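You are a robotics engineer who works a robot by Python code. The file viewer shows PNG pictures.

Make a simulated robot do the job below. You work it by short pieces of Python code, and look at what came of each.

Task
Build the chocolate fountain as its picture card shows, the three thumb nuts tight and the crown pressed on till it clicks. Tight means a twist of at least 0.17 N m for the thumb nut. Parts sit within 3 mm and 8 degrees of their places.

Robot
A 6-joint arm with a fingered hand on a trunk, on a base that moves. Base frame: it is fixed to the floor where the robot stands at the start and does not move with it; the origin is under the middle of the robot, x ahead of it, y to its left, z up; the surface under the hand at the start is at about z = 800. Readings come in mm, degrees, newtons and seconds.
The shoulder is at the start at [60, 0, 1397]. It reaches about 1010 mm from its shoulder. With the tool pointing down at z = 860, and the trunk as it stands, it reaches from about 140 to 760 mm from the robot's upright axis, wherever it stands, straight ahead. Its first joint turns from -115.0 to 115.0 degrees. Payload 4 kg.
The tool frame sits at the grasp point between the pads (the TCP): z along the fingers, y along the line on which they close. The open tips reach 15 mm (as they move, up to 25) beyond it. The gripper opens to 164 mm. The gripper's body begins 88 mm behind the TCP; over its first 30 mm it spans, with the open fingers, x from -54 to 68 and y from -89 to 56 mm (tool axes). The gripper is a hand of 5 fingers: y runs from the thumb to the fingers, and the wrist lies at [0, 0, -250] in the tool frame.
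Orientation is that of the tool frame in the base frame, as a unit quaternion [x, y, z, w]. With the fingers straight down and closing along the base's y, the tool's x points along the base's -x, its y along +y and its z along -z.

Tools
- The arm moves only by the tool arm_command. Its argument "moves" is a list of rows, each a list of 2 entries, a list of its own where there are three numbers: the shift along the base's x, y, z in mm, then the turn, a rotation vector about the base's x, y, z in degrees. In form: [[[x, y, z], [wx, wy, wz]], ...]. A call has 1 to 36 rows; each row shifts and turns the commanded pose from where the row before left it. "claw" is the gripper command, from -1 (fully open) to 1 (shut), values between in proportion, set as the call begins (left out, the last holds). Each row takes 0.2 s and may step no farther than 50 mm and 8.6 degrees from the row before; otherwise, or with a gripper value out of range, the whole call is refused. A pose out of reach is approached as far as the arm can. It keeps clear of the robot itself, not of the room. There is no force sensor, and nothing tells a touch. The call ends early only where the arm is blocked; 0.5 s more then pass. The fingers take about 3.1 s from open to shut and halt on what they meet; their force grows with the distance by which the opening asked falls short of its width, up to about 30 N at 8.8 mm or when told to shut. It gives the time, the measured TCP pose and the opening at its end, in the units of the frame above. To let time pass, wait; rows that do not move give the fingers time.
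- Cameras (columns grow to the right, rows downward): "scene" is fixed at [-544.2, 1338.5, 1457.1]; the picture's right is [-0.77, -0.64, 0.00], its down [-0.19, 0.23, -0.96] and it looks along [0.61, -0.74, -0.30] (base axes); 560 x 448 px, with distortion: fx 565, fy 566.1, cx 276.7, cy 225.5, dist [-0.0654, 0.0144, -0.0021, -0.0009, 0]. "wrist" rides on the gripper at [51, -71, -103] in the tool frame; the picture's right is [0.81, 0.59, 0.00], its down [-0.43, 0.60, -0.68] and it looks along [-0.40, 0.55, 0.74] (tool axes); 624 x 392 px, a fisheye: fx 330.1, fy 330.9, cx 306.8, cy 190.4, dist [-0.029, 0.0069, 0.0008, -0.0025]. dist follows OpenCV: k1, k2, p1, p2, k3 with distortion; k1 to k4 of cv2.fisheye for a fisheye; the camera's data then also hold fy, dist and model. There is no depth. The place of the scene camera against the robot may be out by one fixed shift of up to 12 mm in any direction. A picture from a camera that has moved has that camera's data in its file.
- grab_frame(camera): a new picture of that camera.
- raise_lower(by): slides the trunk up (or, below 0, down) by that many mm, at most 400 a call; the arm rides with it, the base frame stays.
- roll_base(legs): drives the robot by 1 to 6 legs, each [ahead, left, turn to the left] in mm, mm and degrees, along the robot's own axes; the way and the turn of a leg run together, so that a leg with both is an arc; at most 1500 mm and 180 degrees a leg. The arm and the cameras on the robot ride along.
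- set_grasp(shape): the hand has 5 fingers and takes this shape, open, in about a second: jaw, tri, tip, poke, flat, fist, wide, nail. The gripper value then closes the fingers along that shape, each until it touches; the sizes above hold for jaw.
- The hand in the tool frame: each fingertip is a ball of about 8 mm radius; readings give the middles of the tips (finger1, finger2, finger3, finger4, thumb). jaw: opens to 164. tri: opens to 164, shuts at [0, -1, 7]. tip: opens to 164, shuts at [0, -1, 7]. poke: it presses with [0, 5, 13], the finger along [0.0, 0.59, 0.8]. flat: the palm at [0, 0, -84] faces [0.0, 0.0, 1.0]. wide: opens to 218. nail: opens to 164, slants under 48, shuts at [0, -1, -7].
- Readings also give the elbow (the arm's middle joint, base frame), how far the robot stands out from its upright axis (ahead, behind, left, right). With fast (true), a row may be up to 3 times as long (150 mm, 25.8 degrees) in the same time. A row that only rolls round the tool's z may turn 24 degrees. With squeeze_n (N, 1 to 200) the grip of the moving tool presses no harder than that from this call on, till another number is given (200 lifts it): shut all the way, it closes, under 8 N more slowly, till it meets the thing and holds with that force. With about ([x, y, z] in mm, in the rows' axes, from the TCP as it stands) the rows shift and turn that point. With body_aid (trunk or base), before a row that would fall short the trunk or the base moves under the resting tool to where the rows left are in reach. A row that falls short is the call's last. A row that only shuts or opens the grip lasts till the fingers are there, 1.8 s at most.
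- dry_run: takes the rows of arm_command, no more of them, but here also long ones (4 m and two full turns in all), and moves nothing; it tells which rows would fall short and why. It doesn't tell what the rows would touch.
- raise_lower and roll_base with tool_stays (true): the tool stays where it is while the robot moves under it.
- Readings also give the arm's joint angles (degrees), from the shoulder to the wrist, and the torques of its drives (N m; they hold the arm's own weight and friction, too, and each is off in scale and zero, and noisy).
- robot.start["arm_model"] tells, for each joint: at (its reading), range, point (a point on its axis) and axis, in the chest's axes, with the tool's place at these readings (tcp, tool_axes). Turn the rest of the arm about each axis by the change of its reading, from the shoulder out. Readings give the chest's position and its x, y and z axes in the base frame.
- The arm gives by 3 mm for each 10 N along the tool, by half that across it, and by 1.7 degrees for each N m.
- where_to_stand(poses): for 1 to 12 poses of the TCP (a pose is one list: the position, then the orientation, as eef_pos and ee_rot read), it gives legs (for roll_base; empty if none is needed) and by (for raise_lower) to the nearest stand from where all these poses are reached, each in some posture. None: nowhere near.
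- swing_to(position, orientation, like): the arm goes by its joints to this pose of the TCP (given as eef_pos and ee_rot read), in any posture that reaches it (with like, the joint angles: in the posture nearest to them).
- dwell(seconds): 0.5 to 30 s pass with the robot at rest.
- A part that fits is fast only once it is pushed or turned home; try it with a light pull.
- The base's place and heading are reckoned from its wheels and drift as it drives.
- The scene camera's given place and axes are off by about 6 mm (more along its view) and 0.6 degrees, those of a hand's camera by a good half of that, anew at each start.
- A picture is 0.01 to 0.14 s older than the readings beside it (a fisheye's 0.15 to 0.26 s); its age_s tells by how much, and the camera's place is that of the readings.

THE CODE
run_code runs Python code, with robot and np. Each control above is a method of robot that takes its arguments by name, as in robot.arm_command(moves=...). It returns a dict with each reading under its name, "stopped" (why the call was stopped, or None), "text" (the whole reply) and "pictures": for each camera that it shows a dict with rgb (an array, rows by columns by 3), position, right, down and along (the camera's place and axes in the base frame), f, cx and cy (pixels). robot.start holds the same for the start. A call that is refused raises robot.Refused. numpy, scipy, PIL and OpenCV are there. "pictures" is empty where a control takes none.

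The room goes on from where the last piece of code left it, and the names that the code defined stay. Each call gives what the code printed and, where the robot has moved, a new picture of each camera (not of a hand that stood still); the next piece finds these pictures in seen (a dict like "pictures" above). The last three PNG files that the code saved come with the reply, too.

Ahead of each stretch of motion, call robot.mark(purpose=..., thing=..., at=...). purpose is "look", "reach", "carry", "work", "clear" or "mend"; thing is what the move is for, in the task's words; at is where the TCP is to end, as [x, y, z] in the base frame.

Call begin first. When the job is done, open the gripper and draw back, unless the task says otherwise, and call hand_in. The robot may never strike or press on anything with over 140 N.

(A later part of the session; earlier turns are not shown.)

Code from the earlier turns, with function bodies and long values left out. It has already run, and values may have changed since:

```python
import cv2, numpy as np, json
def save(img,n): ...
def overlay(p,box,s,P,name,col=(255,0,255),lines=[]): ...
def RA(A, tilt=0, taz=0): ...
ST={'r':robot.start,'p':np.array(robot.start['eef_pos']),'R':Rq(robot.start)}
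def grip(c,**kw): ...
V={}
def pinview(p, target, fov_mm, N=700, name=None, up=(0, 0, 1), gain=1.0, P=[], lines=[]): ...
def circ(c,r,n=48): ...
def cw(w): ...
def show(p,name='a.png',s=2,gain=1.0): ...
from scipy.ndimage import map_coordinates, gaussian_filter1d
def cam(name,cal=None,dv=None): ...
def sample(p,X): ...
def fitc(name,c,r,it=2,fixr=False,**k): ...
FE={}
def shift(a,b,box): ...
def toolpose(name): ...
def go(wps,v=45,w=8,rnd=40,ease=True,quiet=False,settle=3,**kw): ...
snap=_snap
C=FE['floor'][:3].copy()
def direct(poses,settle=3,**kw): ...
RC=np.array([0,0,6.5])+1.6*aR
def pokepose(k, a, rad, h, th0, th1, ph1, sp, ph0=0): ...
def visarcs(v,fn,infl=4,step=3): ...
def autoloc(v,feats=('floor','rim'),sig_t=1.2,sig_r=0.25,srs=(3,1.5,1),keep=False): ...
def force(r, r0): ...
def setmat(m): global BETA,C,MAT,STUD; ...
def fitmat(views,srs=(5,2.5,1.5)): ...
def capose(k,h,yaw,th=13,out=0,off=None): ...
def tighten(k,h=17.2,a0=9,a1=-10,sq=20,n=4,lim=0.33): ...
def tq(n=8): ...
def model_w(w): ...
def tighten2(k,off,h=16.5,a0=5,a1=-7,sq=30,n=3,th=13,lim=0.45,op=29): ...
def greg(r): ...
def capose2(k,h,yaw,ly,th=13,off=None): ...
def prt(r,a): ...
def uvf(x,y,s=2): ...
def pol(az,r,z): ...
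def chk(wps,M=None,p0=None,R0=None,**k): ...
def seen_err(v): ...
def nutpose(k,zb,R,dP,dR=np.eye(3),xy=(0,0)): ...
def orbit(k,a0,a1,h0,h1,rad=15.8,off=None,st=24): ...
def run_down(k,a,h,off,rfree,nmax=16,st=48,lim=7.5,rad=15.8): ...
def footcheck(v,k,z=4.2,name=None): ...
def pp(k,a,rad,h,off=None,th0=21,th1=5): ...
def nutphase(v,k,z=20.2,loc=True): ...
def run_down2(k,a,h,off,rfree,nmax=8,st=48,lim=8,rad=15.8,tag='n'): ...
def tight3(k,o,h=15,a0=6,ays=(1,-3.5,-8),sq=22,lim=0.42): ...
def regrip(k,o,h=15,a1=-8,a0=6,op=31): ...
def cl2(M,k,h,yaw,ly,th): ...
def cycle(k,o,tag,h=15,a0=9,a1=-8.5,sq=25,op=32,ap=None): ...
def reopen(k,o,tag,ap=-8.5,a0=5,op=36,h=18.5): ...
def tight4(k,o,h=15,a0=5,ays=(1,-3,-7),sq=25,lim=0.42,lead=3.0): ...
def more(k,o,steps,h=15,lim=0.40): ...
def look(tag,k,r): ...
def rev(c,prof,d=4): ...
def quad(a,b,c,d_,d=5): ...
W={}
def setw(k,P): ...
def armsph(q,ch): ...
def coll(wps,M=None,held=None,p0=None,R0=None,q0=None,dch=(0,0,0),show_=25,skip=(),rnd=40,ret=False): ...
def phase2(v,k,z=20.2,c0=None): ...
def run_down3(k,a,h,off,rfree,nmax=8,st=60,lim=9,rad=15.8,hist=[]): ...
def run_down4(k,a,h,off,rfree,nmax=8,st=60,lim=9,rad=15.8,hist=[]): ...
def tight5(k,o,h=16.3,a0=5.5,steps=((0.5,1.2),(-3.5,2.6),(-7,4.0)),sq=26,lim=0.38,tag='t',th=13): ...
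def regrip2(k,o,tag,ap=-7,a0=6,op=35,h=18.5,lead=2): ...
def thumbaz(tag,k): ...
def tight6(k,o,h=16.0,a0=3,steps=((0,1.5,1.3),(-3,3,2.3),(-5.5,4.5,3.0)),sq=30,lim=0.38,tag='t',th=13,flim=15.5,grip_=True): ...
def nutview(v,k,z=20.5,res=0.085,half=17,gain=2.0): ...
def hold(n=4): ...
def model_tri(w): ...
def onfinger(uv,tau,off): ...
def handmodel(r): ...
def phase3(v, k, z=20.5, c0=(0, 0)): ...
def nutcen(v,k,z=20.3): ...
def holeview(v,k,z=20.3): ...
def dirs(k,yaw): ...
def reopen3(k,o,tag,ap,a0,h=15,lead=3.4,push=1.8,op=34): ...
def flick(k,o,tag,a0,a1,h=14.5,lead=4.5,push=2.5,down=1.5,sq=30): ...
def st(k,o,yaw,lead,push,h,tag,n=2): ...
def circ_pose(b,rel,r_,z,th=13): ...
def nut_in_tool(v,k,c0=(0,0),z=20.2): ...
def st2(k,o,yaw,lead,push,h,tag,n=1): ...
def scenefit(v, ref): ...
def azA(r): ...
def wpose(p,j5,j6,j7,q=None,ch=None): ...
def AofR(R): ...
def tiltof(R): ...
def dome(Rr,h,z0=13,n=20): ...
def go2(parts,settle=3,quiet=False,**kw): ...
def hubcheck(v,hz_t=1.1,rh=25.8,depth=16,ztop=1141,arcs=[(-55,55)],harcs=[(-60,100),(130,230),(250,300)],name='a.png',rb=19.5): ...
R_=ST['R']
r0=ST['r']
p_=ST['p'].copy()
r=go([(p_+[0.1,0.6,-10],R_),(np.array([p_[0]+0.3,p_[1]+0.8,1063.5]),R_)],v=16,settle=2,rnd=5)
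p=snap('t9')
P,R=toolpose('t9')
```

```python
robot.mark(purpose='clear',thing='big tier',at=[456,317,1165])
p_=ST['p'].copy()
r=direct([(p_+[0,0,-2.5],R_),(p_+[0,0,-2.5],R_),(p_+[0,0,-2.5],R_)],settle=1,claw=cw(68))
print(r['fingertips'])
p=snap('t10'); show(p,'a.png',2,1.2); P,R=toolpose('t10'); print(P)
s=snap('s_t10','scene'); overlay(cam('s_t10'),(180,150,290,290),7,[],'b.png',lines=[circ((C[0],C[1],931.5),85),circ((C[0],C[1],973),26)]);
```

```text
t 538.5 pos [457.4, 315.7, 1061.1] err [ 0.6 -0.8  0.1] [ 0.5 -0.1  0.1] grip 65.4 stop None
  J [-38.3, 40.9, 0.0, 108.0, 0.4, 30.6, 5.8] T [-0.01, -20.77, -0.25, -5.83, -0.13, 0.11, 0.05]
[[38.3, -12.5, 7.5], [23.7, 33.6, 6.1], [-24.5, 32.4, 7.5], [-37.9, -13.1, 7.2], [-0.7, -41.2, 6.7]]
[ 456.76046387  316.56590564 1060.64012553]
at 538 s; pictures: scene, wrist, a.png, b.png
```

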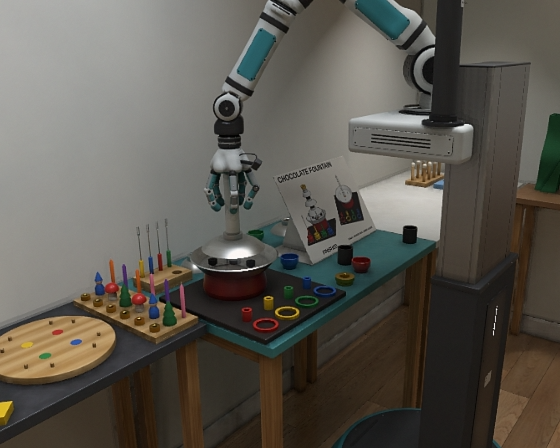

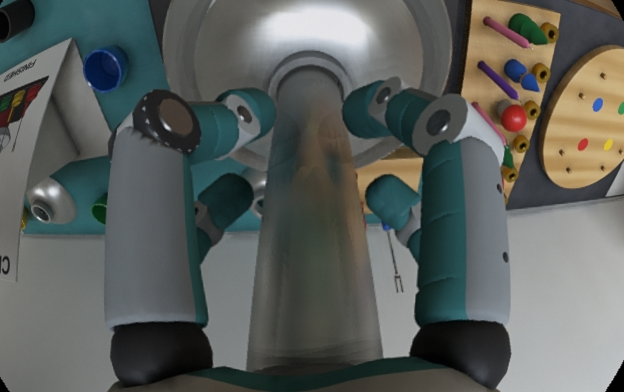

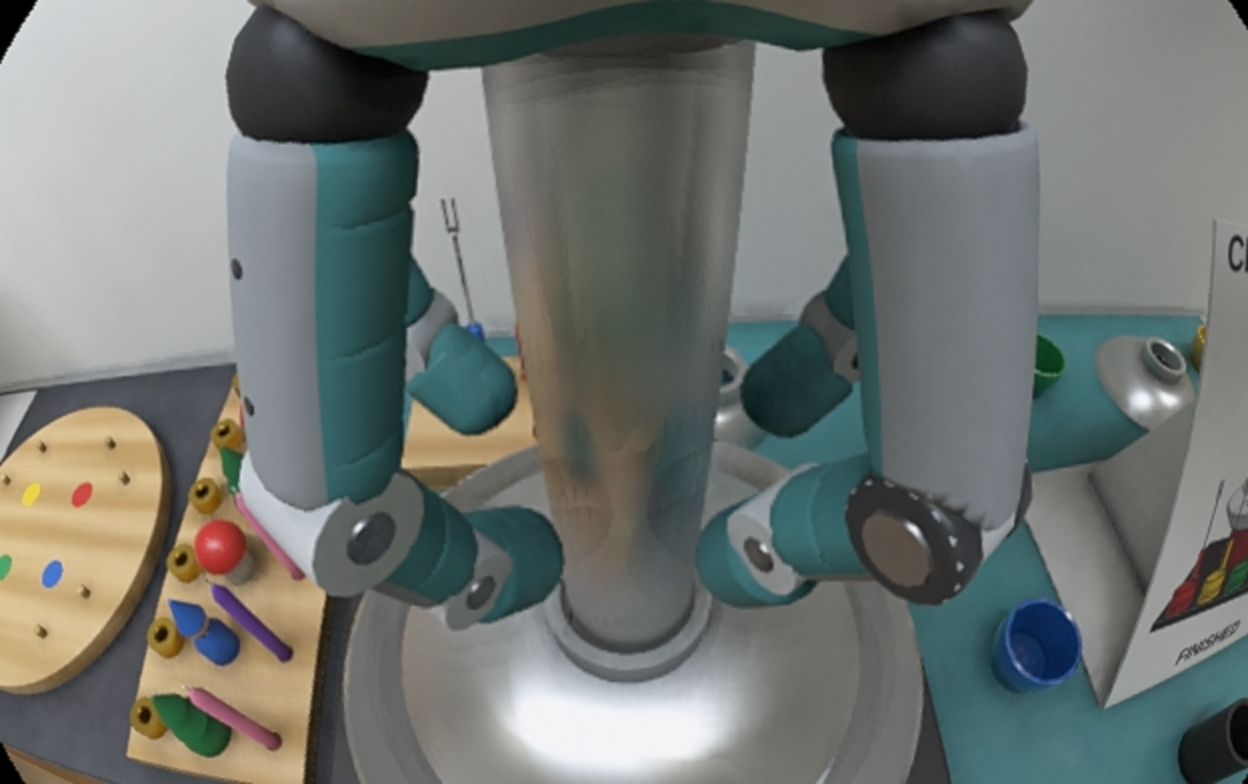

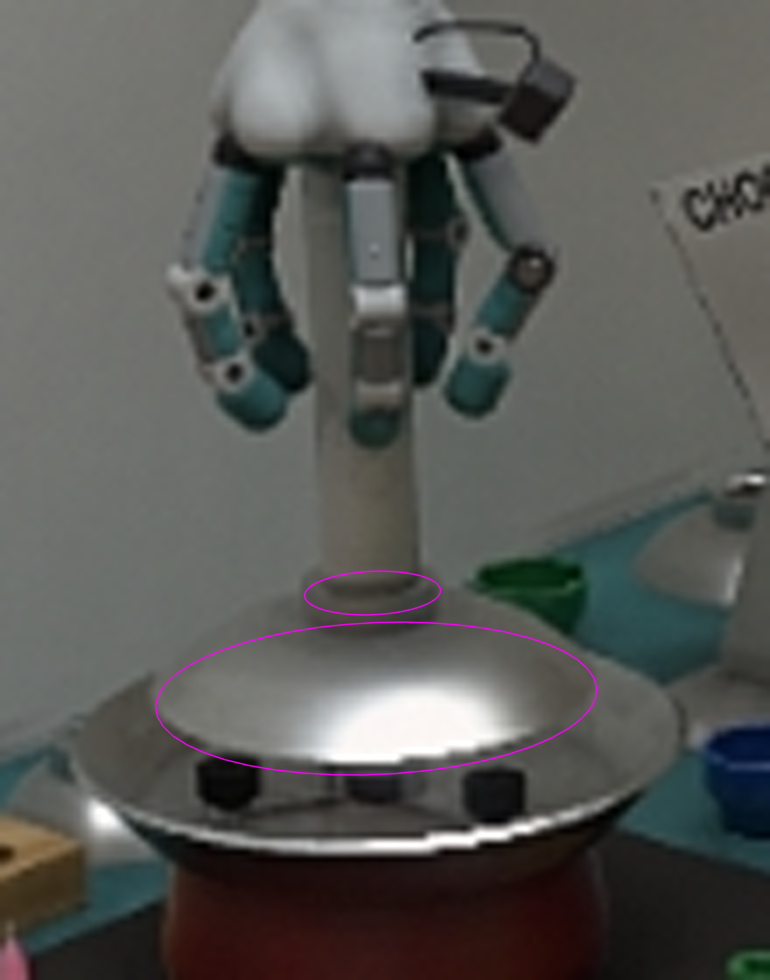

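```python
for z in (970,974,978):
    uv,c,rr=fitc('t10',(C[0]+(z-974)*-0.46,C[1],z),26,sr=3,it=3,step=4,arcs=[(110,250)])
for z in (928,932,936):
    uv,c,rr=fitc('t10',(C[0],C[1],z),85,sr=4,it=3,step=2,arcs=[(75,135),(225,285)])
a=overlay(cam('s_t9'),(215,228,255,255),16,[],'a.png',lines=[circ((C[0],C[1],957),25)]);
b=overlay(cam('s_t10'),(215,228,255,255),16,[],'a.png',lines=[circ((C[0],C[1],957),25)]);
save(np.hstack([a,b]),'a.png')
print([k for k in FE])
# spacer sizes
pinview(cam('t2'),(344,-66,825),90,600,'b.png',gain=1.5,lines=[circ((344,-66,850),23.5),circ((344,-66,800),23.5)]);
```

```text
t10 c [455.41 318.16 970.  ] r 25.55 n 33 / 33 mad 0.08
t10 c [453.57 318.23 974.  ] r 25.03 n 33 / 33 mad 0.08
t10 c [451.72 318.31 978.  ] r 24.49 n 33 / 33 mad 0.08
t10 c [461.04 317.78 928.  ] r 89.15 n 47 / 49 mad 0.16
t10 c [459.4  317.84 932.  ] r 87.63 n 47 / 50 mad 0.15
t10 c [457.77 317.91 936.  ] r 86.11 n 46 / 49 mad 0.13
['seal_o', 'seal_i', 'rim', 'floor', 'cupB', 'ringR', 'ringY', 'ringG', 'ringB', 'crown', 'sockG', 'sockB', 'sockY', 'sockR', 'nut1', 'nut2', 'cF', 'cA', 'cG', 'cM', 'cS', 'cT', 'cR', 'cY', 'stud1b', 'k1', 'k2', 'k3', 'k4', 'k5', 'k6', 'k7', 'k8', 'k9', 'augtop', 'augrack', 'fGtop', 'fGtip', 'fGbot', 'fBtop', 'fYtop', 'fYbot', 'fRtop', 'tubetop', 't3top', 'seal2', 'h1', 'h2', 'h3', 'tubetopc', 'nut1c', 'nut2c']
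at 538 s; pictures: a.png, b.png
```

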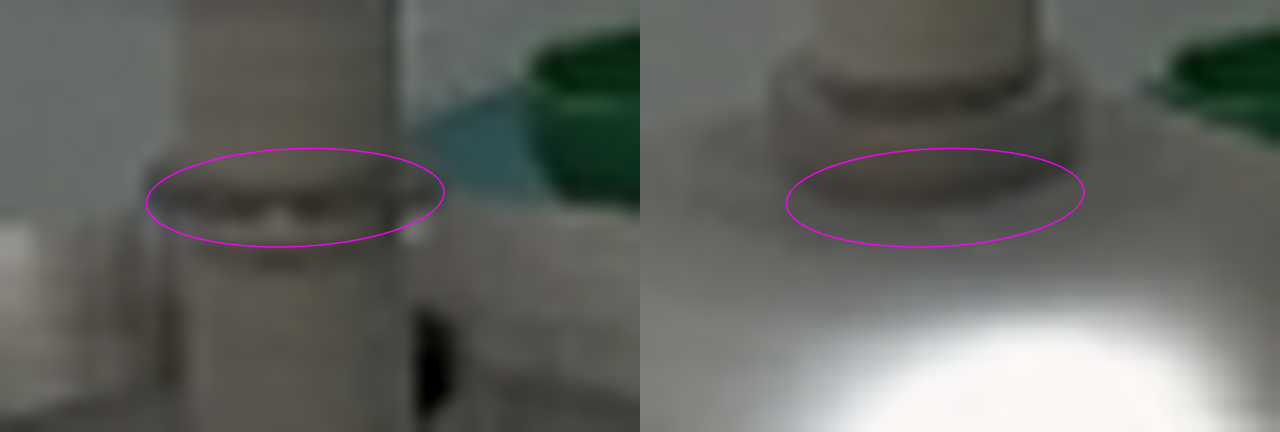

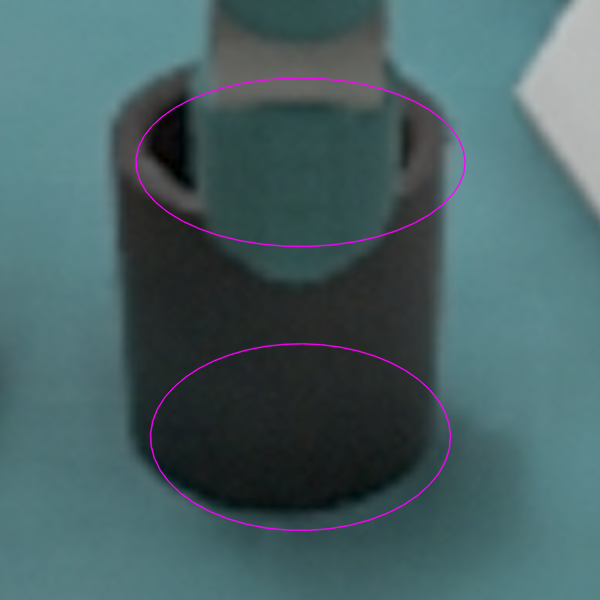

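```python
setw('bigT',rev(C,[(26,978),(26,966),(55,957),(85,937)]))
p_=ST['p'].copy()
wps=[(np.array([p_[0],p_[1],1172.]),RA(-4)),(np.array([415,120,1165.]),RA(-4)),(np.array([385,-170,1030.]),RA(-4)),(np.array([280,-370,915.]),RA(-4)),(np.array([274,-374,884.]),RA(-4))]
q=coll(wps,show_=70,rnd=12)
robot.mark(purpose='reach',thing='spacer',at=[274,-374,845])
```

```text
end [ 61.  62. 108.  -0.   9. -92.] min [-38.  14. 108.  -0.   9. -92.] max [ 61.  62. 139.   0.  43.   6.] step 1.5 err 0.0
  tube/hand 11 @[457, 316, 1091]; sp2/hand 21 @[274, -374, 884]; table/hand 68 @[274, -374, 884]
at 538 s; pictures: none, as the robot has not moved
```

```python
r=go2([([(np.array([p_[0],p_[1],1168.]),RA(-4))],32,8,0,True),
       ([(np.array([448,280,1182.]),RA(-4)),(np.array([415,120,1160.]),RA(-4)),(np.array([385,-170,1030.]),RA(-4)),(np.array([280,-370,915.]),RA(-4)),(np.array([274,-374,886.]),RA(-4))],47,8,40,True)],settle=3)
p=snap('u1'); show(p,'a.png',2,1.3); P,R=toolpose('u1'); print(P)
```

```text
t 544.6 pos [275.3, -375.6, 883.3] err [ 1.3 -1.6 -2.7] [ 0.3 -0.   0.2] grip 67.2 stop None
  J [60.2, 62.1, 0.0, 108.9, 0.6, 9.1, -93.0] T [-0.22, -21.35, -0.13, -1.79, -0.19, 0.03, 0.11]
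[ 275.47832864 -374.46493844  882.83862467]
at 545 s; pictures: scene, wrist, a.png
```

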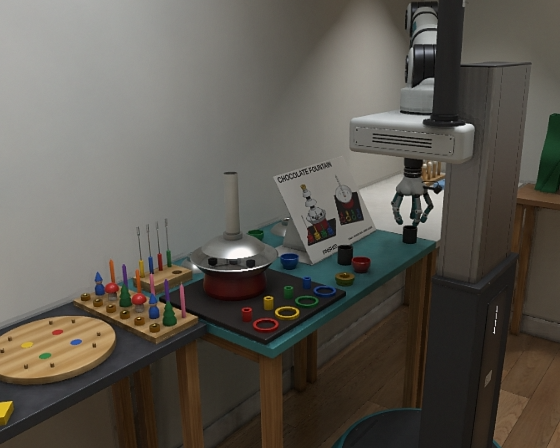

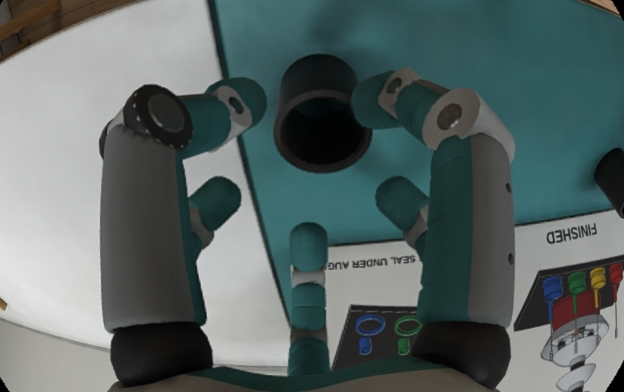

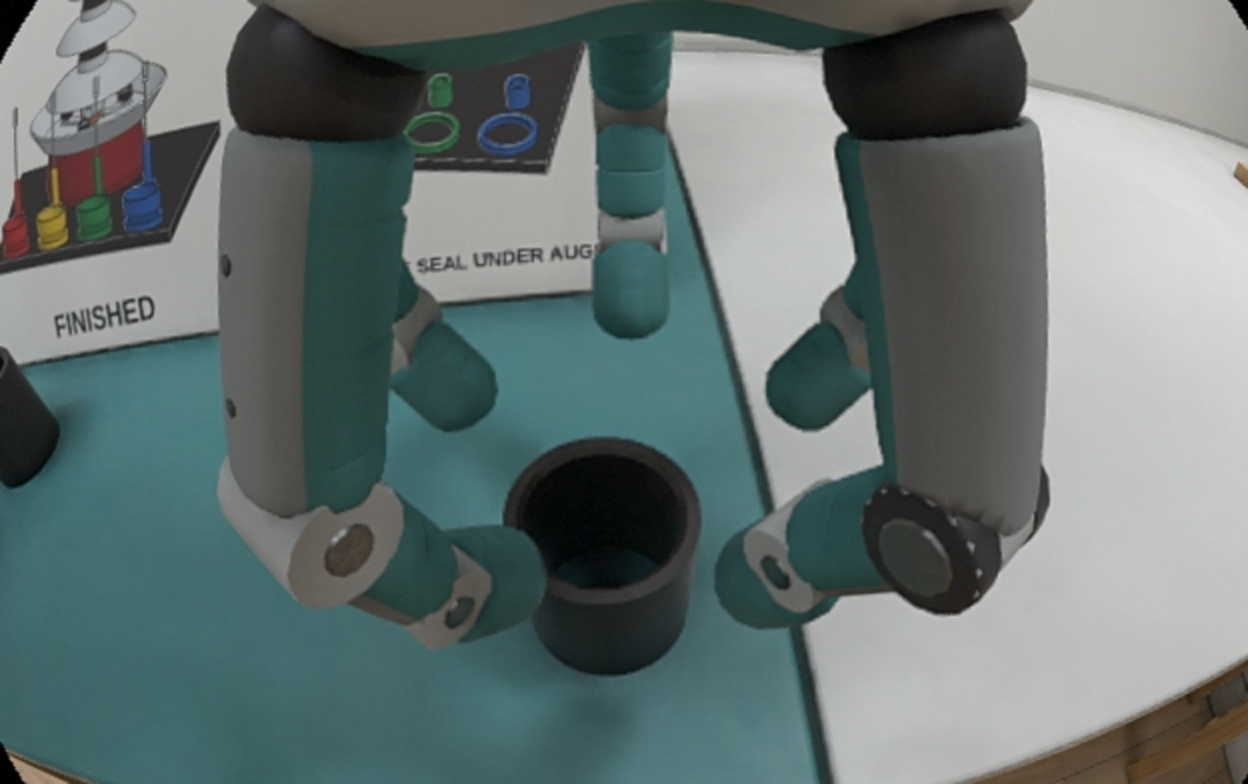

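```python
uv,cb,rb=fitc('u1',(276,-368,800),23.5,sr=4,it=3,step=4,arcs=[(105,255)],thr=2)
uv,cb2,_=fitc('u1',cb,23.5,sr=2,it=3,step=4,arcs=[(105,255)],thr=2,fixr=True)
for z in (848,850,852,854):
    uv,ct,rt_=fitc('u1',(cb[0]+(850-z)*0.65,cb[1],z),23.5,sr=3,it=3,step=4,arcs=[(-90,80)],thr=2)
pinview(cam('u1'),(cb[0],cb[1],830),90,600,'a.png',gain=1.8,lines=[circ((cb[0],cb[1],851),23.5),circ(cb,23.5)]);
uv,c1b,r1b=fitc('t2',(342,-60,800),23.5,sr=4,it=3,step=4,arcs=[(180,330)],thr=2,fixr=True)
pinview(cam('t2'),(344,-62,825),90,600,'b.png',gain=1.8,lines=[circ((c1b[0],c1b[1],851),23.5),circ(c1b,23.5)]);
```

```text
u1 c [ 272.53 -367.09  800.  ] r 24.24 n 37 / 38 mad 0.08
u1 c [ 271.62 -367.09  800.  ] r 23.5 n 38 / 38 mad 0.27
u1 c [ 274.57 -367.05  848.  ] r 24.8 n 43 / 43 mad 0.09
u1 c [ 273.3  -367.08  850.  ] r 24.42 n 43 / 43 mad 0.08
u1 c [ 272.01 -367.12  852.  ] r 24.08 n 43 / 43 mad 0.08
u1 c [ 270.71 -367.15  854.  ] r 23.72 n 43 / 43 mad 0.08
t2 c [341.82 -62.29 800.  ] r 23.5 n 38 / 38 mad 0.37
at 545 s; pictures: a.png, b.png
```

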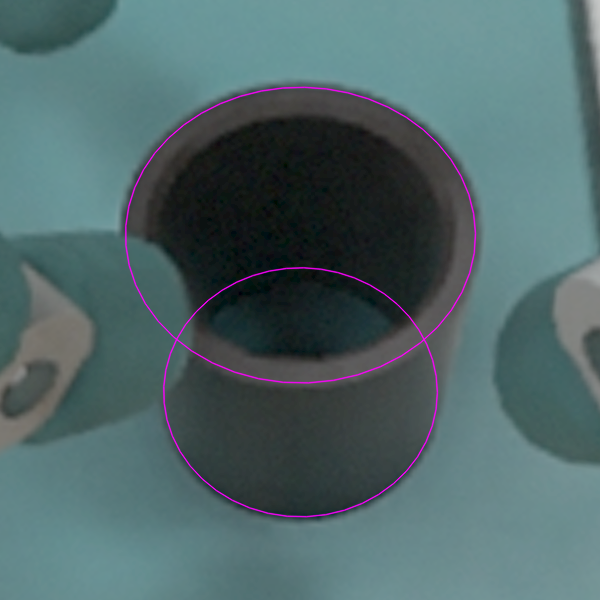

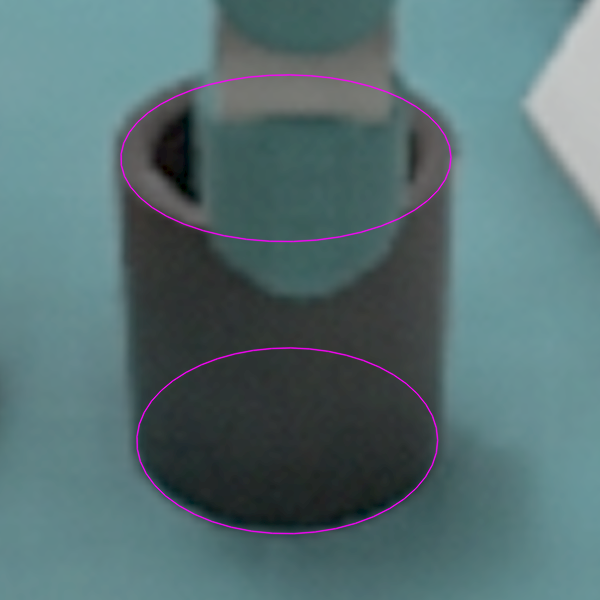

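```python
dP,dR=seen_err('u1'); Rg=RA(-4)
tgt=np.array([272.5,-367.1,844.5])-Rg@RC+dP
print(tgt)
r=go([(np.r_[tgt[:2],870],Rg),(tgt,Rg)],v=12,settle=1,rnd=8,claw=cw(62),quiet=True)
r=grip(1,squeeze_n=12)
p=snap('u2'); show(p,'a.png',2,1.4); P,R=toolpose('u2'); print('ring',P+R@RC)
uv,ct,rt_=fitc('u2',(272.5,-367.1,851.3),24.2,sr=3,it=3,step=4,thr=2); print(R.T@(ct-P))
```

```text
[ 269.42557944 -366.52341678  854.16137533]
t 547.2 pos [269.7, -368.2, 853.7] err [ 0.3 -1.7 -0.5] [ 0.3 -0.   0.2] grip 44.2 stop None
  J [60.4, 66.7, 0.0, 107.0, 0.9, 6.5, -93.5] T [-0.3, -21.71, -0.43, -2.42, 0.04, 0.05, -0.04]
  tips [[28.1, -8.9, 5.6], [17.9, 23.8, 5.7], [-18.8, 24.6, 6.4], [-27.4, -9.0, 6.6], [-0.5, -30.0, 6.3]]
ring [ 271.10241418 -367.56158717  846.03848827]
u2 c [ 271.6  -367.81  851.3 ] r 24.28 n 78 / 85 mad 0.18
[-1.4013396   1.59752384  1.23795039]
at 547 s; pictures: scene, wrist, a.png
```

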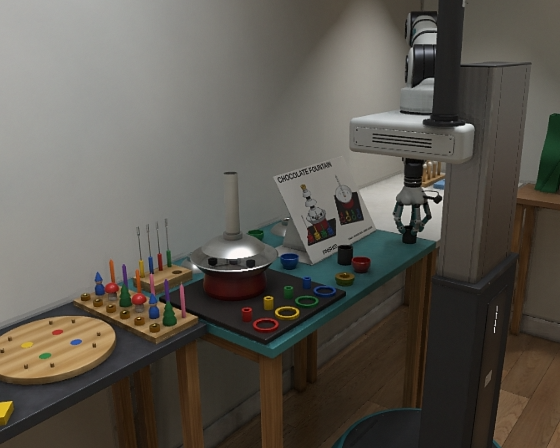

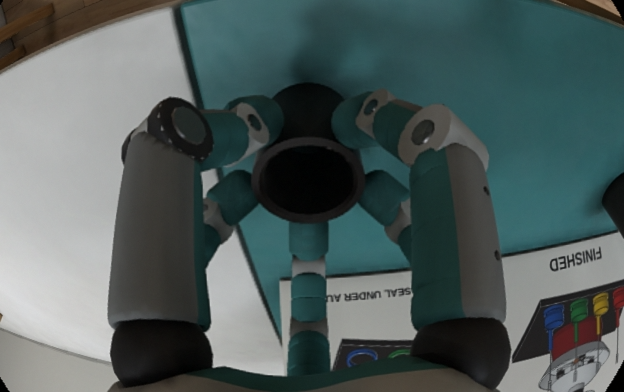

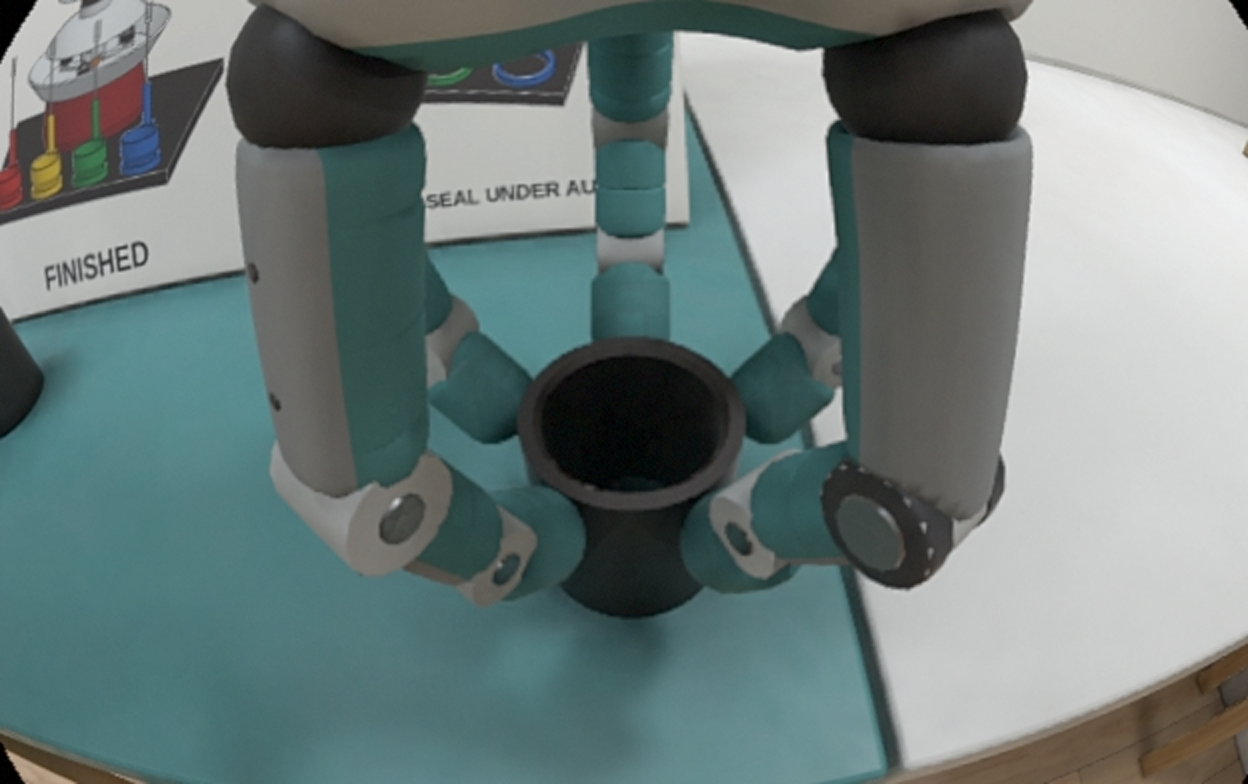

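```python
W.pop('sp2',None); setw('sp1',rev((342,-60),[(24.2,800),(24.2,851.3)]))
SPH=np.array([[24*np.cos(a),24*np.sin(a),z,1] for a in np.linspace(0,6.28,12) for z in (10,30,52)])
p0=ST['p'].copy()
parts=[([(p0+[0,0,8],Rg)],8,8,0,False),([(p0+[3,3,45],Rg),(np.array([385,-170,1040.]),Rg),(np.array([415,120,1195.]),Rg),(np.array([448,275,1226.]),Rg),(np.array([456.3,315.0,1220.]),Rg)],45,8,30,True),([(np.array([456.3,315.0,1212.]),Rg)],8,8,0,False)]
coll(sum([a[0] for a in parts],[]),held=SPH,show_=50)
robot.mark(purpose='carry',thing='spacer',at=[456,316,1061])
r=go2(parts,settle=3)
p=snap('u3'); show(p,'a.png',2,1.3); P,R=toolpose('u3'); print(P,seen_err('u3')[0])
s=snap('s_u3','scene'); overlay(cam('s_u3'),(205,135,260,190),14,[],'b.png',lines=[circ((C[0],C[1],1141),18.5)]);
```

```text
end [-39.  24. 107.   0.  48.   7.] min [-39.  10. 107.  -1.   6. -91.] max [ 60.  65. 139.   0.  49.   7.] step 1.6 err 0.0
  table/hand 11 @[270, -366, 864]; tube/hand 18 @[456, 315, 1212]
t 553.0 pos [458.1, 314.2, 1211.5] err [ 1.8 -0.8 -0.5] [ 0.1 -0.1  0.2] grip 43.3 stop None
  J [-38.0, 23.7, 0.0, 108.4, 0.2, 47.8, 5.7] T [0.07, -19.49, -0.61, -7.8, 0.05, 0.02, 0.06]
[ 459.27287415  313.65911797 1211.53520848] [-2.97287415  1.34088203  0.46479152]
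at 553 s; pictures: scene, wrist, a.png, b.png
```

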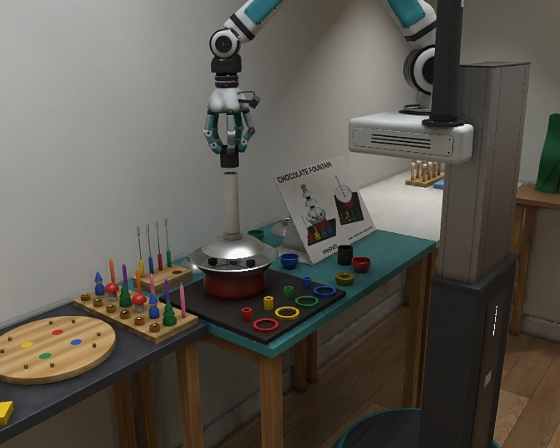

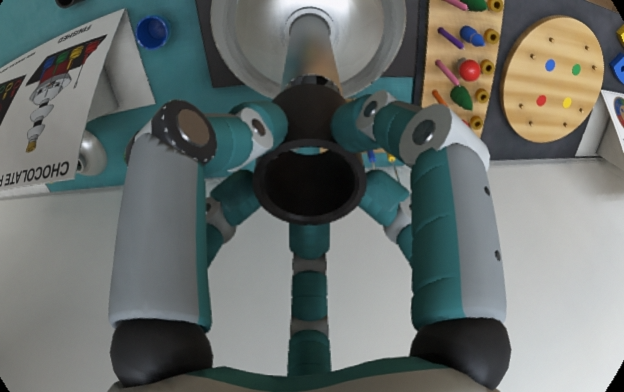

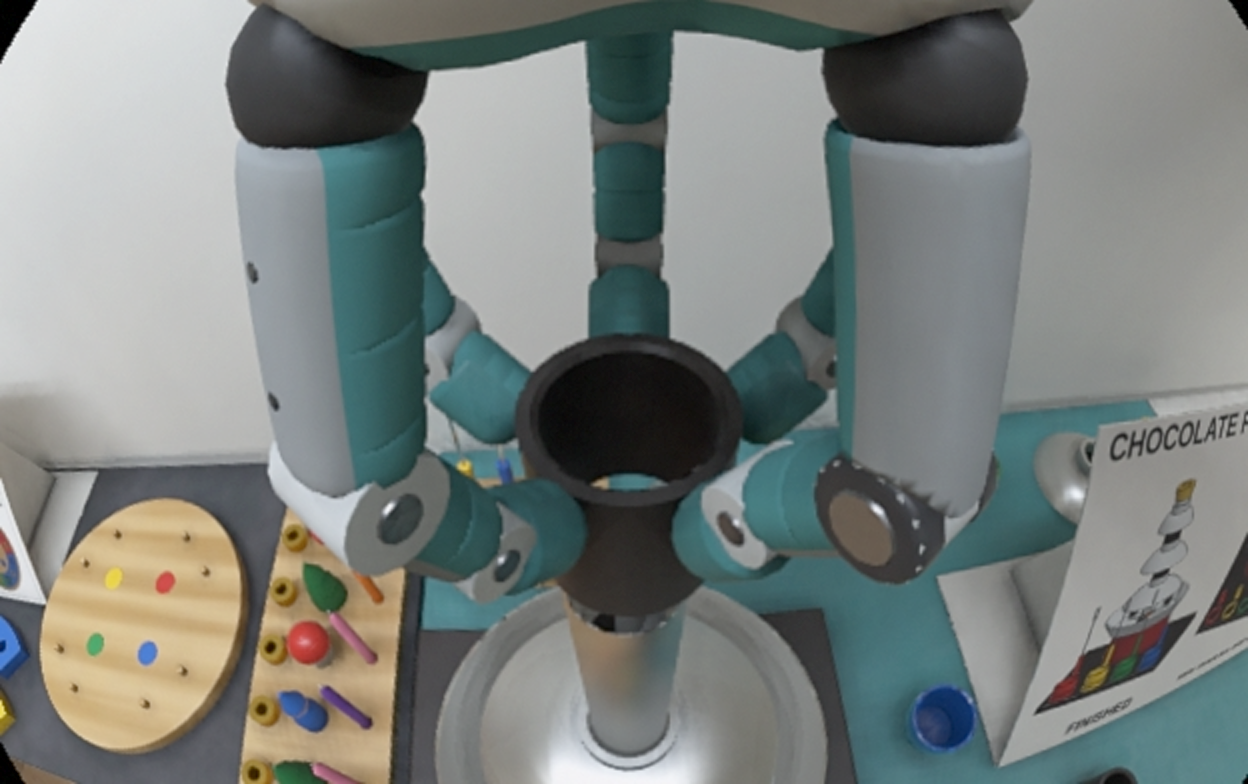

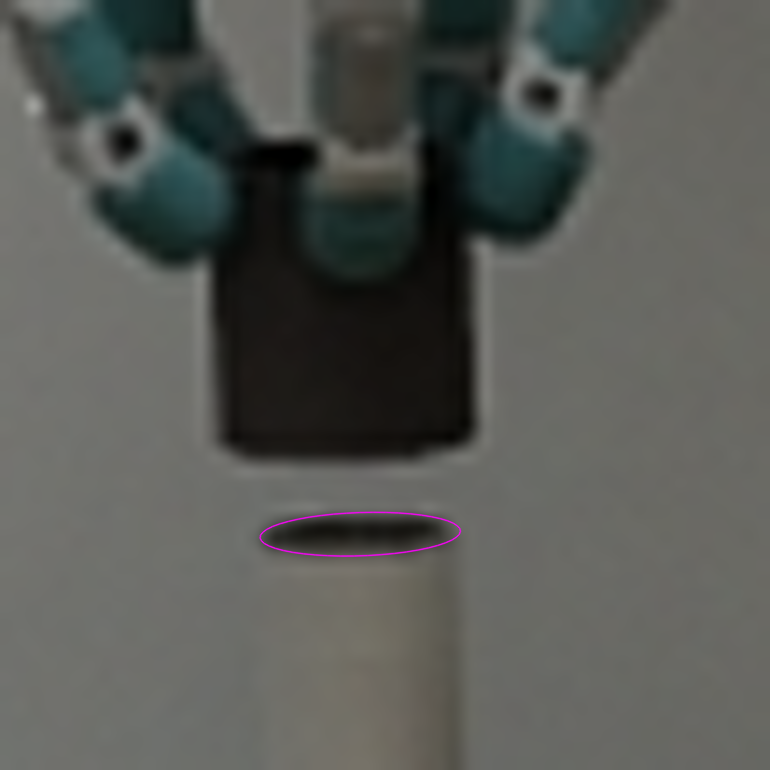

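```python
def tubeside(v,zs=(1135,1120,1105,1090),sr=4):
    # tube axis from silhouette edges: returns lateral offset (perp. to view) at heights
    p=cam(v); out=[]
    for z in zs:
        d=np.r_[C[:2],z]-p['position']; d[2]=0; dist=np.linalg.norm(d); d/=dist; n=np.array([-d[1],d[0],0]); e=[]
        for sg in(1,-1):
            X0=np.r_[C[:2],z]+sg*18.4*n; t=np.arange(-sr-2,sr+2.01,0.05); col=np.mean([sample(p,X0+[0,0,dz]+sg*t[:,None]*n)[0] for dz in np.arange(-4,4.1,1)],0)
            g=np.linalg.norm(gaussian_filter1d(col,8,axis=0,order=1),axis=1)[40:-40]; k=np.argmax(g); e.append(sg*(18.4+t[40+k]))
        out.append((z,round((e[0]+e[1])/2,2),round((e[0]-e[1])/2,2)))
    return out,n
def spcheck(v,ztool=1.2,L=51.3):
    P,R=toolpose(v); c0=P+R@np.r_[RC[:2],ztool]
    uv,ct,rt_=fitc(v,c0,24.2,sr=2.5,it=3,step=4,thr=2,arcs=[(-60,110),(150,210),(250,300)])
    uv,cb,_=fitc(v,ct+R@[0,0,L],24.2,sr=3,it=3,step=3,thr=2,arcs=[(125,235)],fixr=True)
    uv,tc,_=fitc(v,(C[0],C[1],1140),18.4,sr=3,it=3,step=3,thr=2,arcs=[(115,245)],fixr=True)
    print(tubeside(v)); print('tube-bottom',np.round(tc-cb,2))
    pinview(cam(v),cb,70,700,'a.png',gain=1.3,lines=[circ(cb,24.2),circ(tc,18.4),circ(ct,rt_)]); return tc-cb
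d=spcheck('u3')
```

```text
u3 c [ 462.44  313.79 1210.34] r 24.42 n 65 / 69 mad 0.11
u3 c [ 462.02  313.87 1159.04] r 24.2 n 32 / 35 mad 0.09
u3 c [ 459.51  315.65 1140.  ] r 18.4 n 40 / 41 mad 0.31
([(1135, np.float64(-2.7), np.float64(19.7)), (1120, np.float64(-0.9), np.float64(15.3)), (1105, np.float64(-1.12), np.float64(19.12)), (1090, np.float64(-1.2), np.float64(19.0))], array([0.02893645, 0.99958125, 0.        ]))
tube-bottom [ -2.51   1.78 -19.04]
at 553 s; pictures: a.png
```

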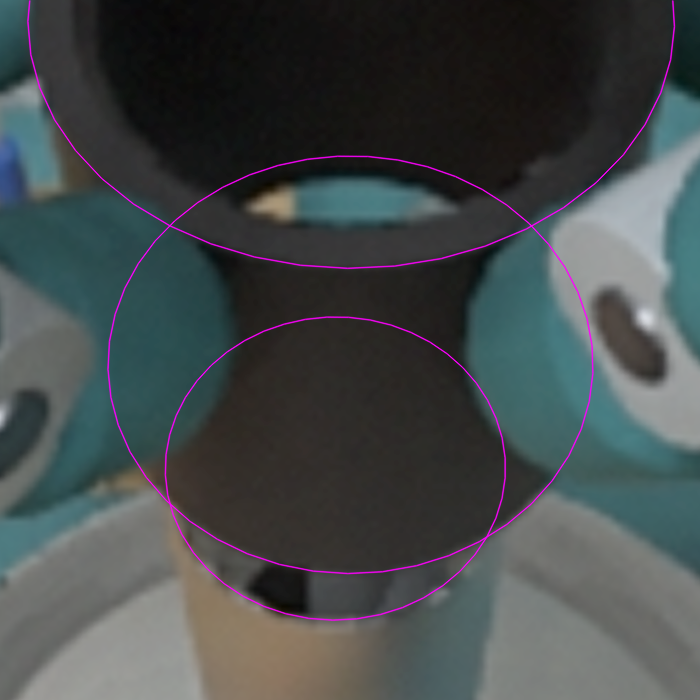

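```python
def scoff(v,zb,half,dark=True):
    # lateral offset (along picture right) of a held part's sides from the tube's axis, scene camera
    p=cam(v); d=np.r_[C[:2],zb]-p['position']; d[2]=0; d/=np.linalg.norm(d); n=np.array([d[1],-d[0],0]); e=[]
    for sg in(1,-1):
        X0=np.r_[C[:2],zb]+sg*half*n; t=np.arange(-12,12.01,0.1); col=np.mean([sample(p,X0+[0,0,dz]+sg*t[:,None]*n)[0] for dz in np.arange(-7,7.1,1)],0).mean(1)
        lo,hi=col[:25].mean(),col[-25:].mean(); e.append(sg*(half-12+np.sum(np.clip((hi-col)/(hi-lo),-0.3,1.3))*0.1))
    return round((e[0]+e[1])/2,2),round((e[0]-e[1])/2,2),np.round(n,2)
print(scoff('s_u3',1172,24.2))
p_=ST['p'].copy()
r=go([(p_+[-2.0,0.8,-6],Rg),(p_+[-2.0,0.8,-14],Rg)],v=4,settle=3,ease=False,rnd=0)
p=snap('u4'); s=snap('s_u4','scene'); print(scoff('s_u4',1158,24.2))
P,R=toolpose('u4'); print(tubeside('u4',zs=(1105,1090,1070,1050)))
uv,ct,rt_=fitc('u4',P+R@np.r_[RC[:2],1.2],24.2,sr=2.5,it=3,step=4,thr=2,arcs=[(-60,110),(150,210),(250,300)])
uv,cb,_=fitc('u4',ct+R@[0,0,51.3],24.2,sr=3,it=3,step=3,thr=2,arcs=[(125,235)],fixr=True)
uv,c9,r9=fitc('u4',(459,316,978),25.9,sr=4,it=3,step=3,thr=2,arcs=[(100,260)],fixr=True)
uv,c9,r9=fitc('u4',(459,316,937),85.3,sr=5,it=3,step=3,thr=2,arcs=[(50,130),(230,310)])
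pinview(cam('u4'),cb,90,700,'a.png',gain=1.3,lines=[circ(cb,24.2),circ(ct,rt_)]);
overlay(cam('s_u4'),(205,135,260,190),14,[],'b.png',lines=[circ((C[0],C[1],1141),18.5)]);
```

```text
(np.float64(-1.68), np.float64(23.63), array([-0.72, -0.7 ,  0.  ]))
t 554.5 pos [455.1, 314.4, 1198.5] err [ 0.8 -1.4  0.5] [ 0.1 -0.1  0.2] grip 43.3 stop None
  J [-38.3, 24.7, 0.0, 109.2, 0.2, 46.0, 6.0] T [0.58, -19.04, -0.22, -8.15, -0.12, 0.11, 0.04]
(np.float64(0.66), np.float64(23.8), array([-0.72, -0.7 ,  0.  ]))
([(1105, np.float64(-0.3), np.float64(17.7)), (1090, np.float64(1.4), np.float64(19.3)), (1070, np.float64(1.45), np.float64(19.2)), (1050, np.float64(1.2), np.float64(19.35))], array([0.04461293, 0.99900435, 0.        ]))
u4 c [ 457.45  315.36 1197.57] r 24.4 n 66 / 69 mad 0.12
u4 c [ 457.07  315.4  1146.27] r 24.2 n 36 / 37 mad 0.08
u4 c [461.53 314.96 978.  ] r 25.9 n 36 / 36 mad 0.64
u4 c [457.18 318.01 937.  ] r 86.18 n 37 / 42 mad 0.2
at 555 s; pictures: scene, wrist, a.png, b.png
```

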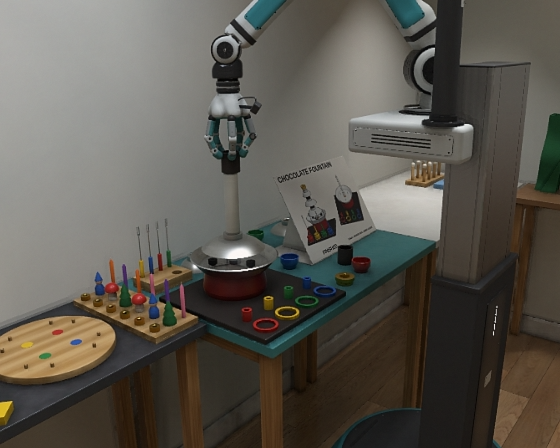

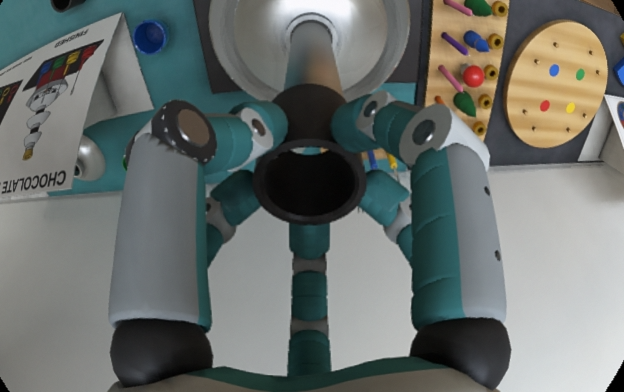

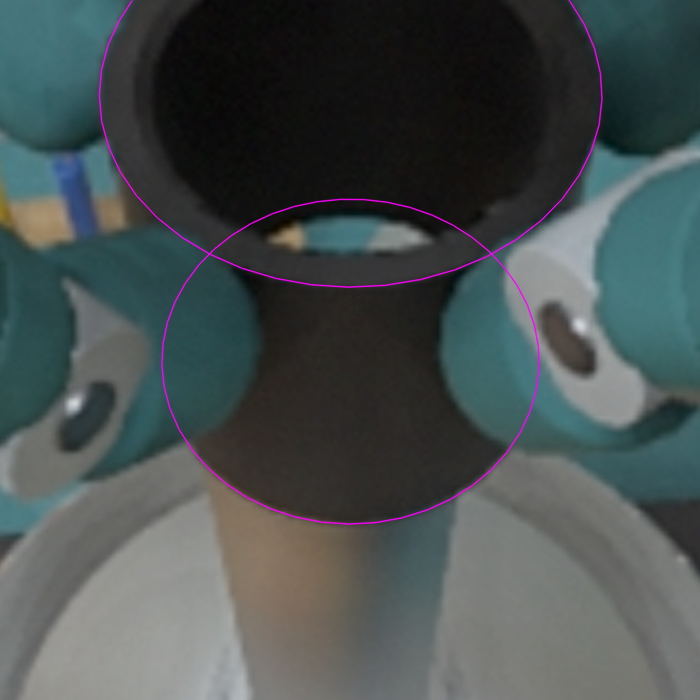

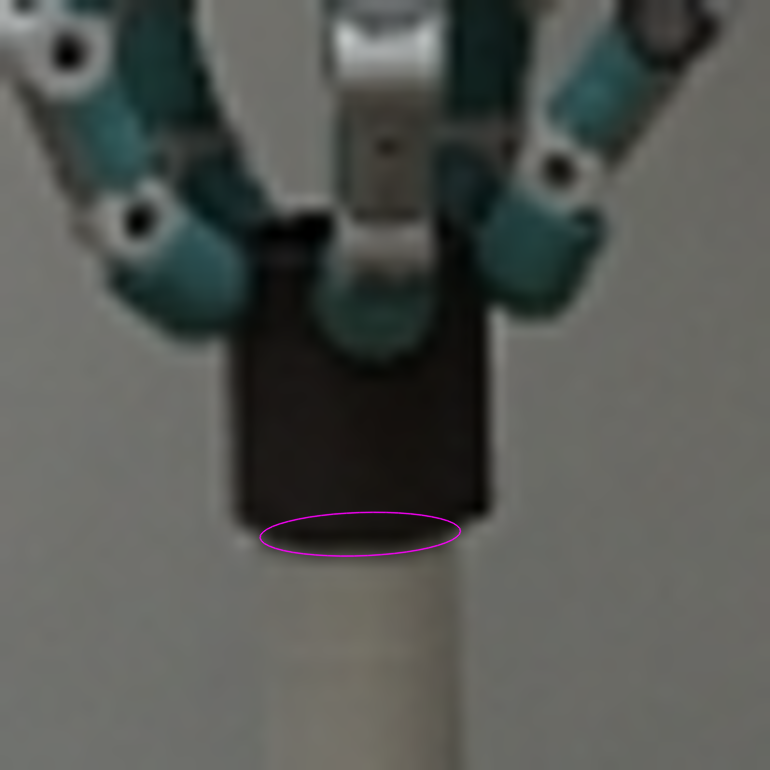

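```python
r0=ST['r']; p_=ST['p'].copy(); o=np.array([-0.2,1.8,0])
r=direct([(p_+o*0.6+[0,0,-0.7],Rg),(p_+o+[0,0,-2],Rg),(p_+o+[0,0,-5],Rg),(p_+o+[0,0,-8.5],Rg),(p_+o+[0,0,-12],Rg)],settle=2)
print(force(r,r0),r['fingertips'])
p=snap('u5'); s=snap('s_u5','scene'); print(scoff('s_u5',1148,24.2))
P,R=toolpose('u5'); print(tubeside('u5',zs=(1090,1070,1050)))
uv,ct,rt_=fitc('u5',P+R@np.r_[RC[:2],1.2],24.2,sr=2.5,it=3,step=4,thr=2,arcs=[(-60,110),(150,210),(250,300)])
uv,cb,_=fitc('u5',ct+R@[0,0,51.3],24.2,sr=3,it=3,step=3,thr=2,arcs=[(125,235)],fixr=True); print(R.T@(ct-P),R.T@(cb-P))
pinview(cam('u5'),cb,90,700,'a.png',gain=1.3,lines=[circ(cb,24.2),circ(ct,rt_)]);
overlay(cam('s_u5'),(205,135,260,190),14,[],'b.png',lines=[circ((C[0],C[1],1141),18.5)]);
```

```text
t 556.4 pos [453.2, 316.6, 1185.0] err [-0.9 -1.  -1. ] [ 0.1 -0.1  0.2] grip 43.8 stop None
  J [-38.7, 26.1, 0.0, 109.3, 0.2, 44.4, 6.3] T [-0.08, -18.66, -1.29, -8.47, -0.2, 0.1, 0.09]
[-0.2  0.   0. ] [[26.8, -8.2, 6.2], [16.3, 24.1, 6.2], [-17.3, 24.2, 5.9], [-27.2, -9.1, 7.1], [-0.6, -28.3, 6.2]]
(np.float64(-0.17), np.float64(23.85), array([-0.72, -0.7 ,  0.  ]))
([(1090, np.float64(-0.52), np.float64(19.07)), (1070, np.float64(-0.67), np.float64(19.12)), (1050, np.float64(-0.72), np.float64(19.12))], array([0.0582743 , 0.99830061, 0.        ]))
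u5 c [ 456.99  316.51 1183.85] r 24.41 n 64 / 69 mad 0.12
u5 c [ 456.51  316.43 1132.55] r 24.2 n 37 / 37 mad 0.07
[-1.61684325  2.7959795   1.19905822] [-1.44516     2.37250845 52.49931971]
at 556 s; pictures: scene, wrist, a.png, b.png
```

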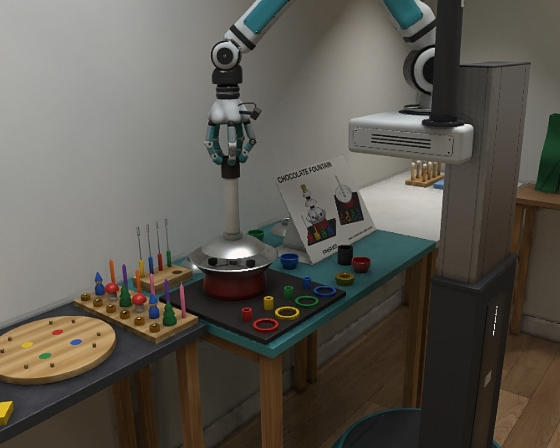

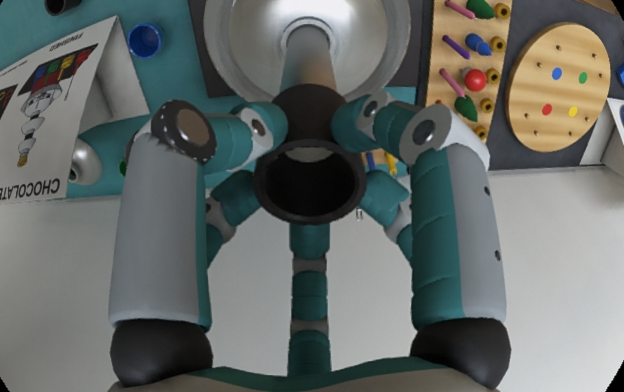

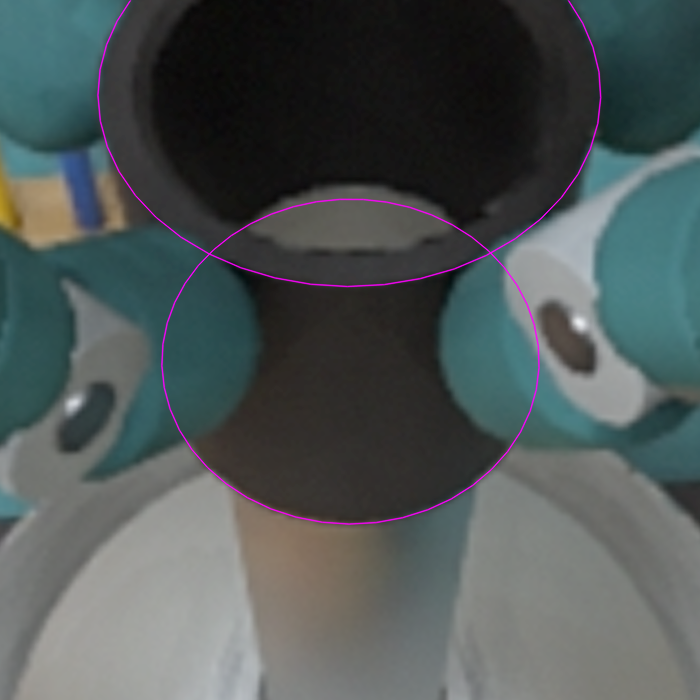

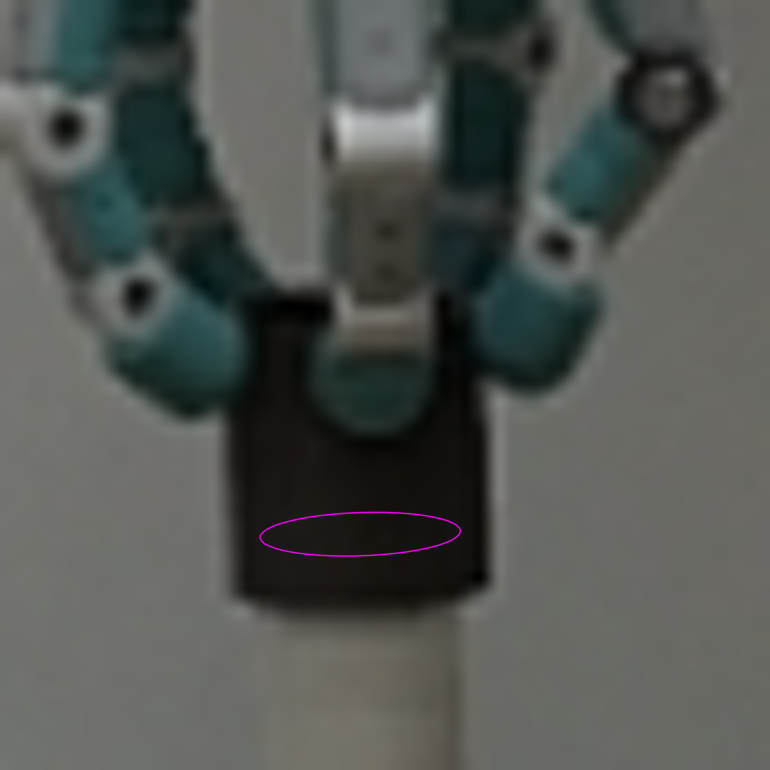

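```python
r0=ST['r']; p_=ST['p'].copy()
r=go([(p_+[0.1,-0.1,-10],Rg),(np.array([455.2,316.8,1061.5]),Rg)],v=20,settle=1,rnd=5)
print(force(r,r0),r['fingertips'])
robot.mark(purpose='clear',thing='spacer',at=[455,317,1168])
r=direct([(ST['p'],Rg)]*2,settle=1,claw=cw(68))
p=snap('u6'); show(p,'a.png',2,1.2)
s=snap('s_u6','scene'); overlay(cam('s_u6'),(180,150,290,290),7,[],'b.png',lines=[circ((C[0],C[1],1029.3),24.2),circ((C[0],C[1],978),26)]);
p_=ST['p'].copy()
wps=[(np.array([p_[0],p_[1],1168.]),Rg),(np.array([480,275,1182.]),Rg),(np.array([650,-20,1140.]),Rg),(np.array([687,-200,1040.]),Rg),(np.array([687,-214,880.]),Rg)]
coll(wps,show_=80,M=model_w(68));
```

```text
t 558.7 pos [454.5, 315.3, 1059.5] err [-0.7 -1.5 -2. ] [ 0.1 -0.1  0.2] grip 43.7 stop None
  J [-38.4, 41.0, 0.0, 108.1, 0.4, 30.7, 5.9] T [0.01, -21.62, -0.55, -5.88, -0.23, 0.3, 0.09]
[ 1.   1.1 -2. ] [[26.8, -8.2, 6.2], [16.3, 24.1, 6.2], [-17.3, 24.2, 5.9], [-27.2, -9.1, 7.1], [-0.6, -28.3, 6.2]]
t 560.4 pos [454.6, 315.2, 1059.8] err [-0.6 -1.6 -1.7] [ 0.1 -0.1  0.2] grip 67.1 stop None
  J [-38.4, 40.9, 0.0, 108.1, 0.3, 30.7, 6.0] T [0.42, -20.8, -0.32, -6.45, -0.09, 0.13, 0.02]
end [ 19.  84.  52.  -0.  44. -51.] min [-38.  27.  52.  -0.  32. -51.] max [ 19.  84. 110.   0.  48.   6.] step 1.7 err 0.0
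  tube/hand 12 @[455, 317, 1081]; card/hand 16 @[687, -207, 960]; mid/hand 27 @[687, -214, 880]; wall/hand 28 @[687, -209, 940]; wall/arm 57 @[687, -212, 900]; cupY/hand 64 @[687, -214, 880]; table/hand 64 @[687, -214, 880]; tube/arm 73 @[455, 317, 1071]; bigT/hand 79 @[455, 317, 1071]
at 560 s; pictures: scene, wrist, a.png, b.png
```

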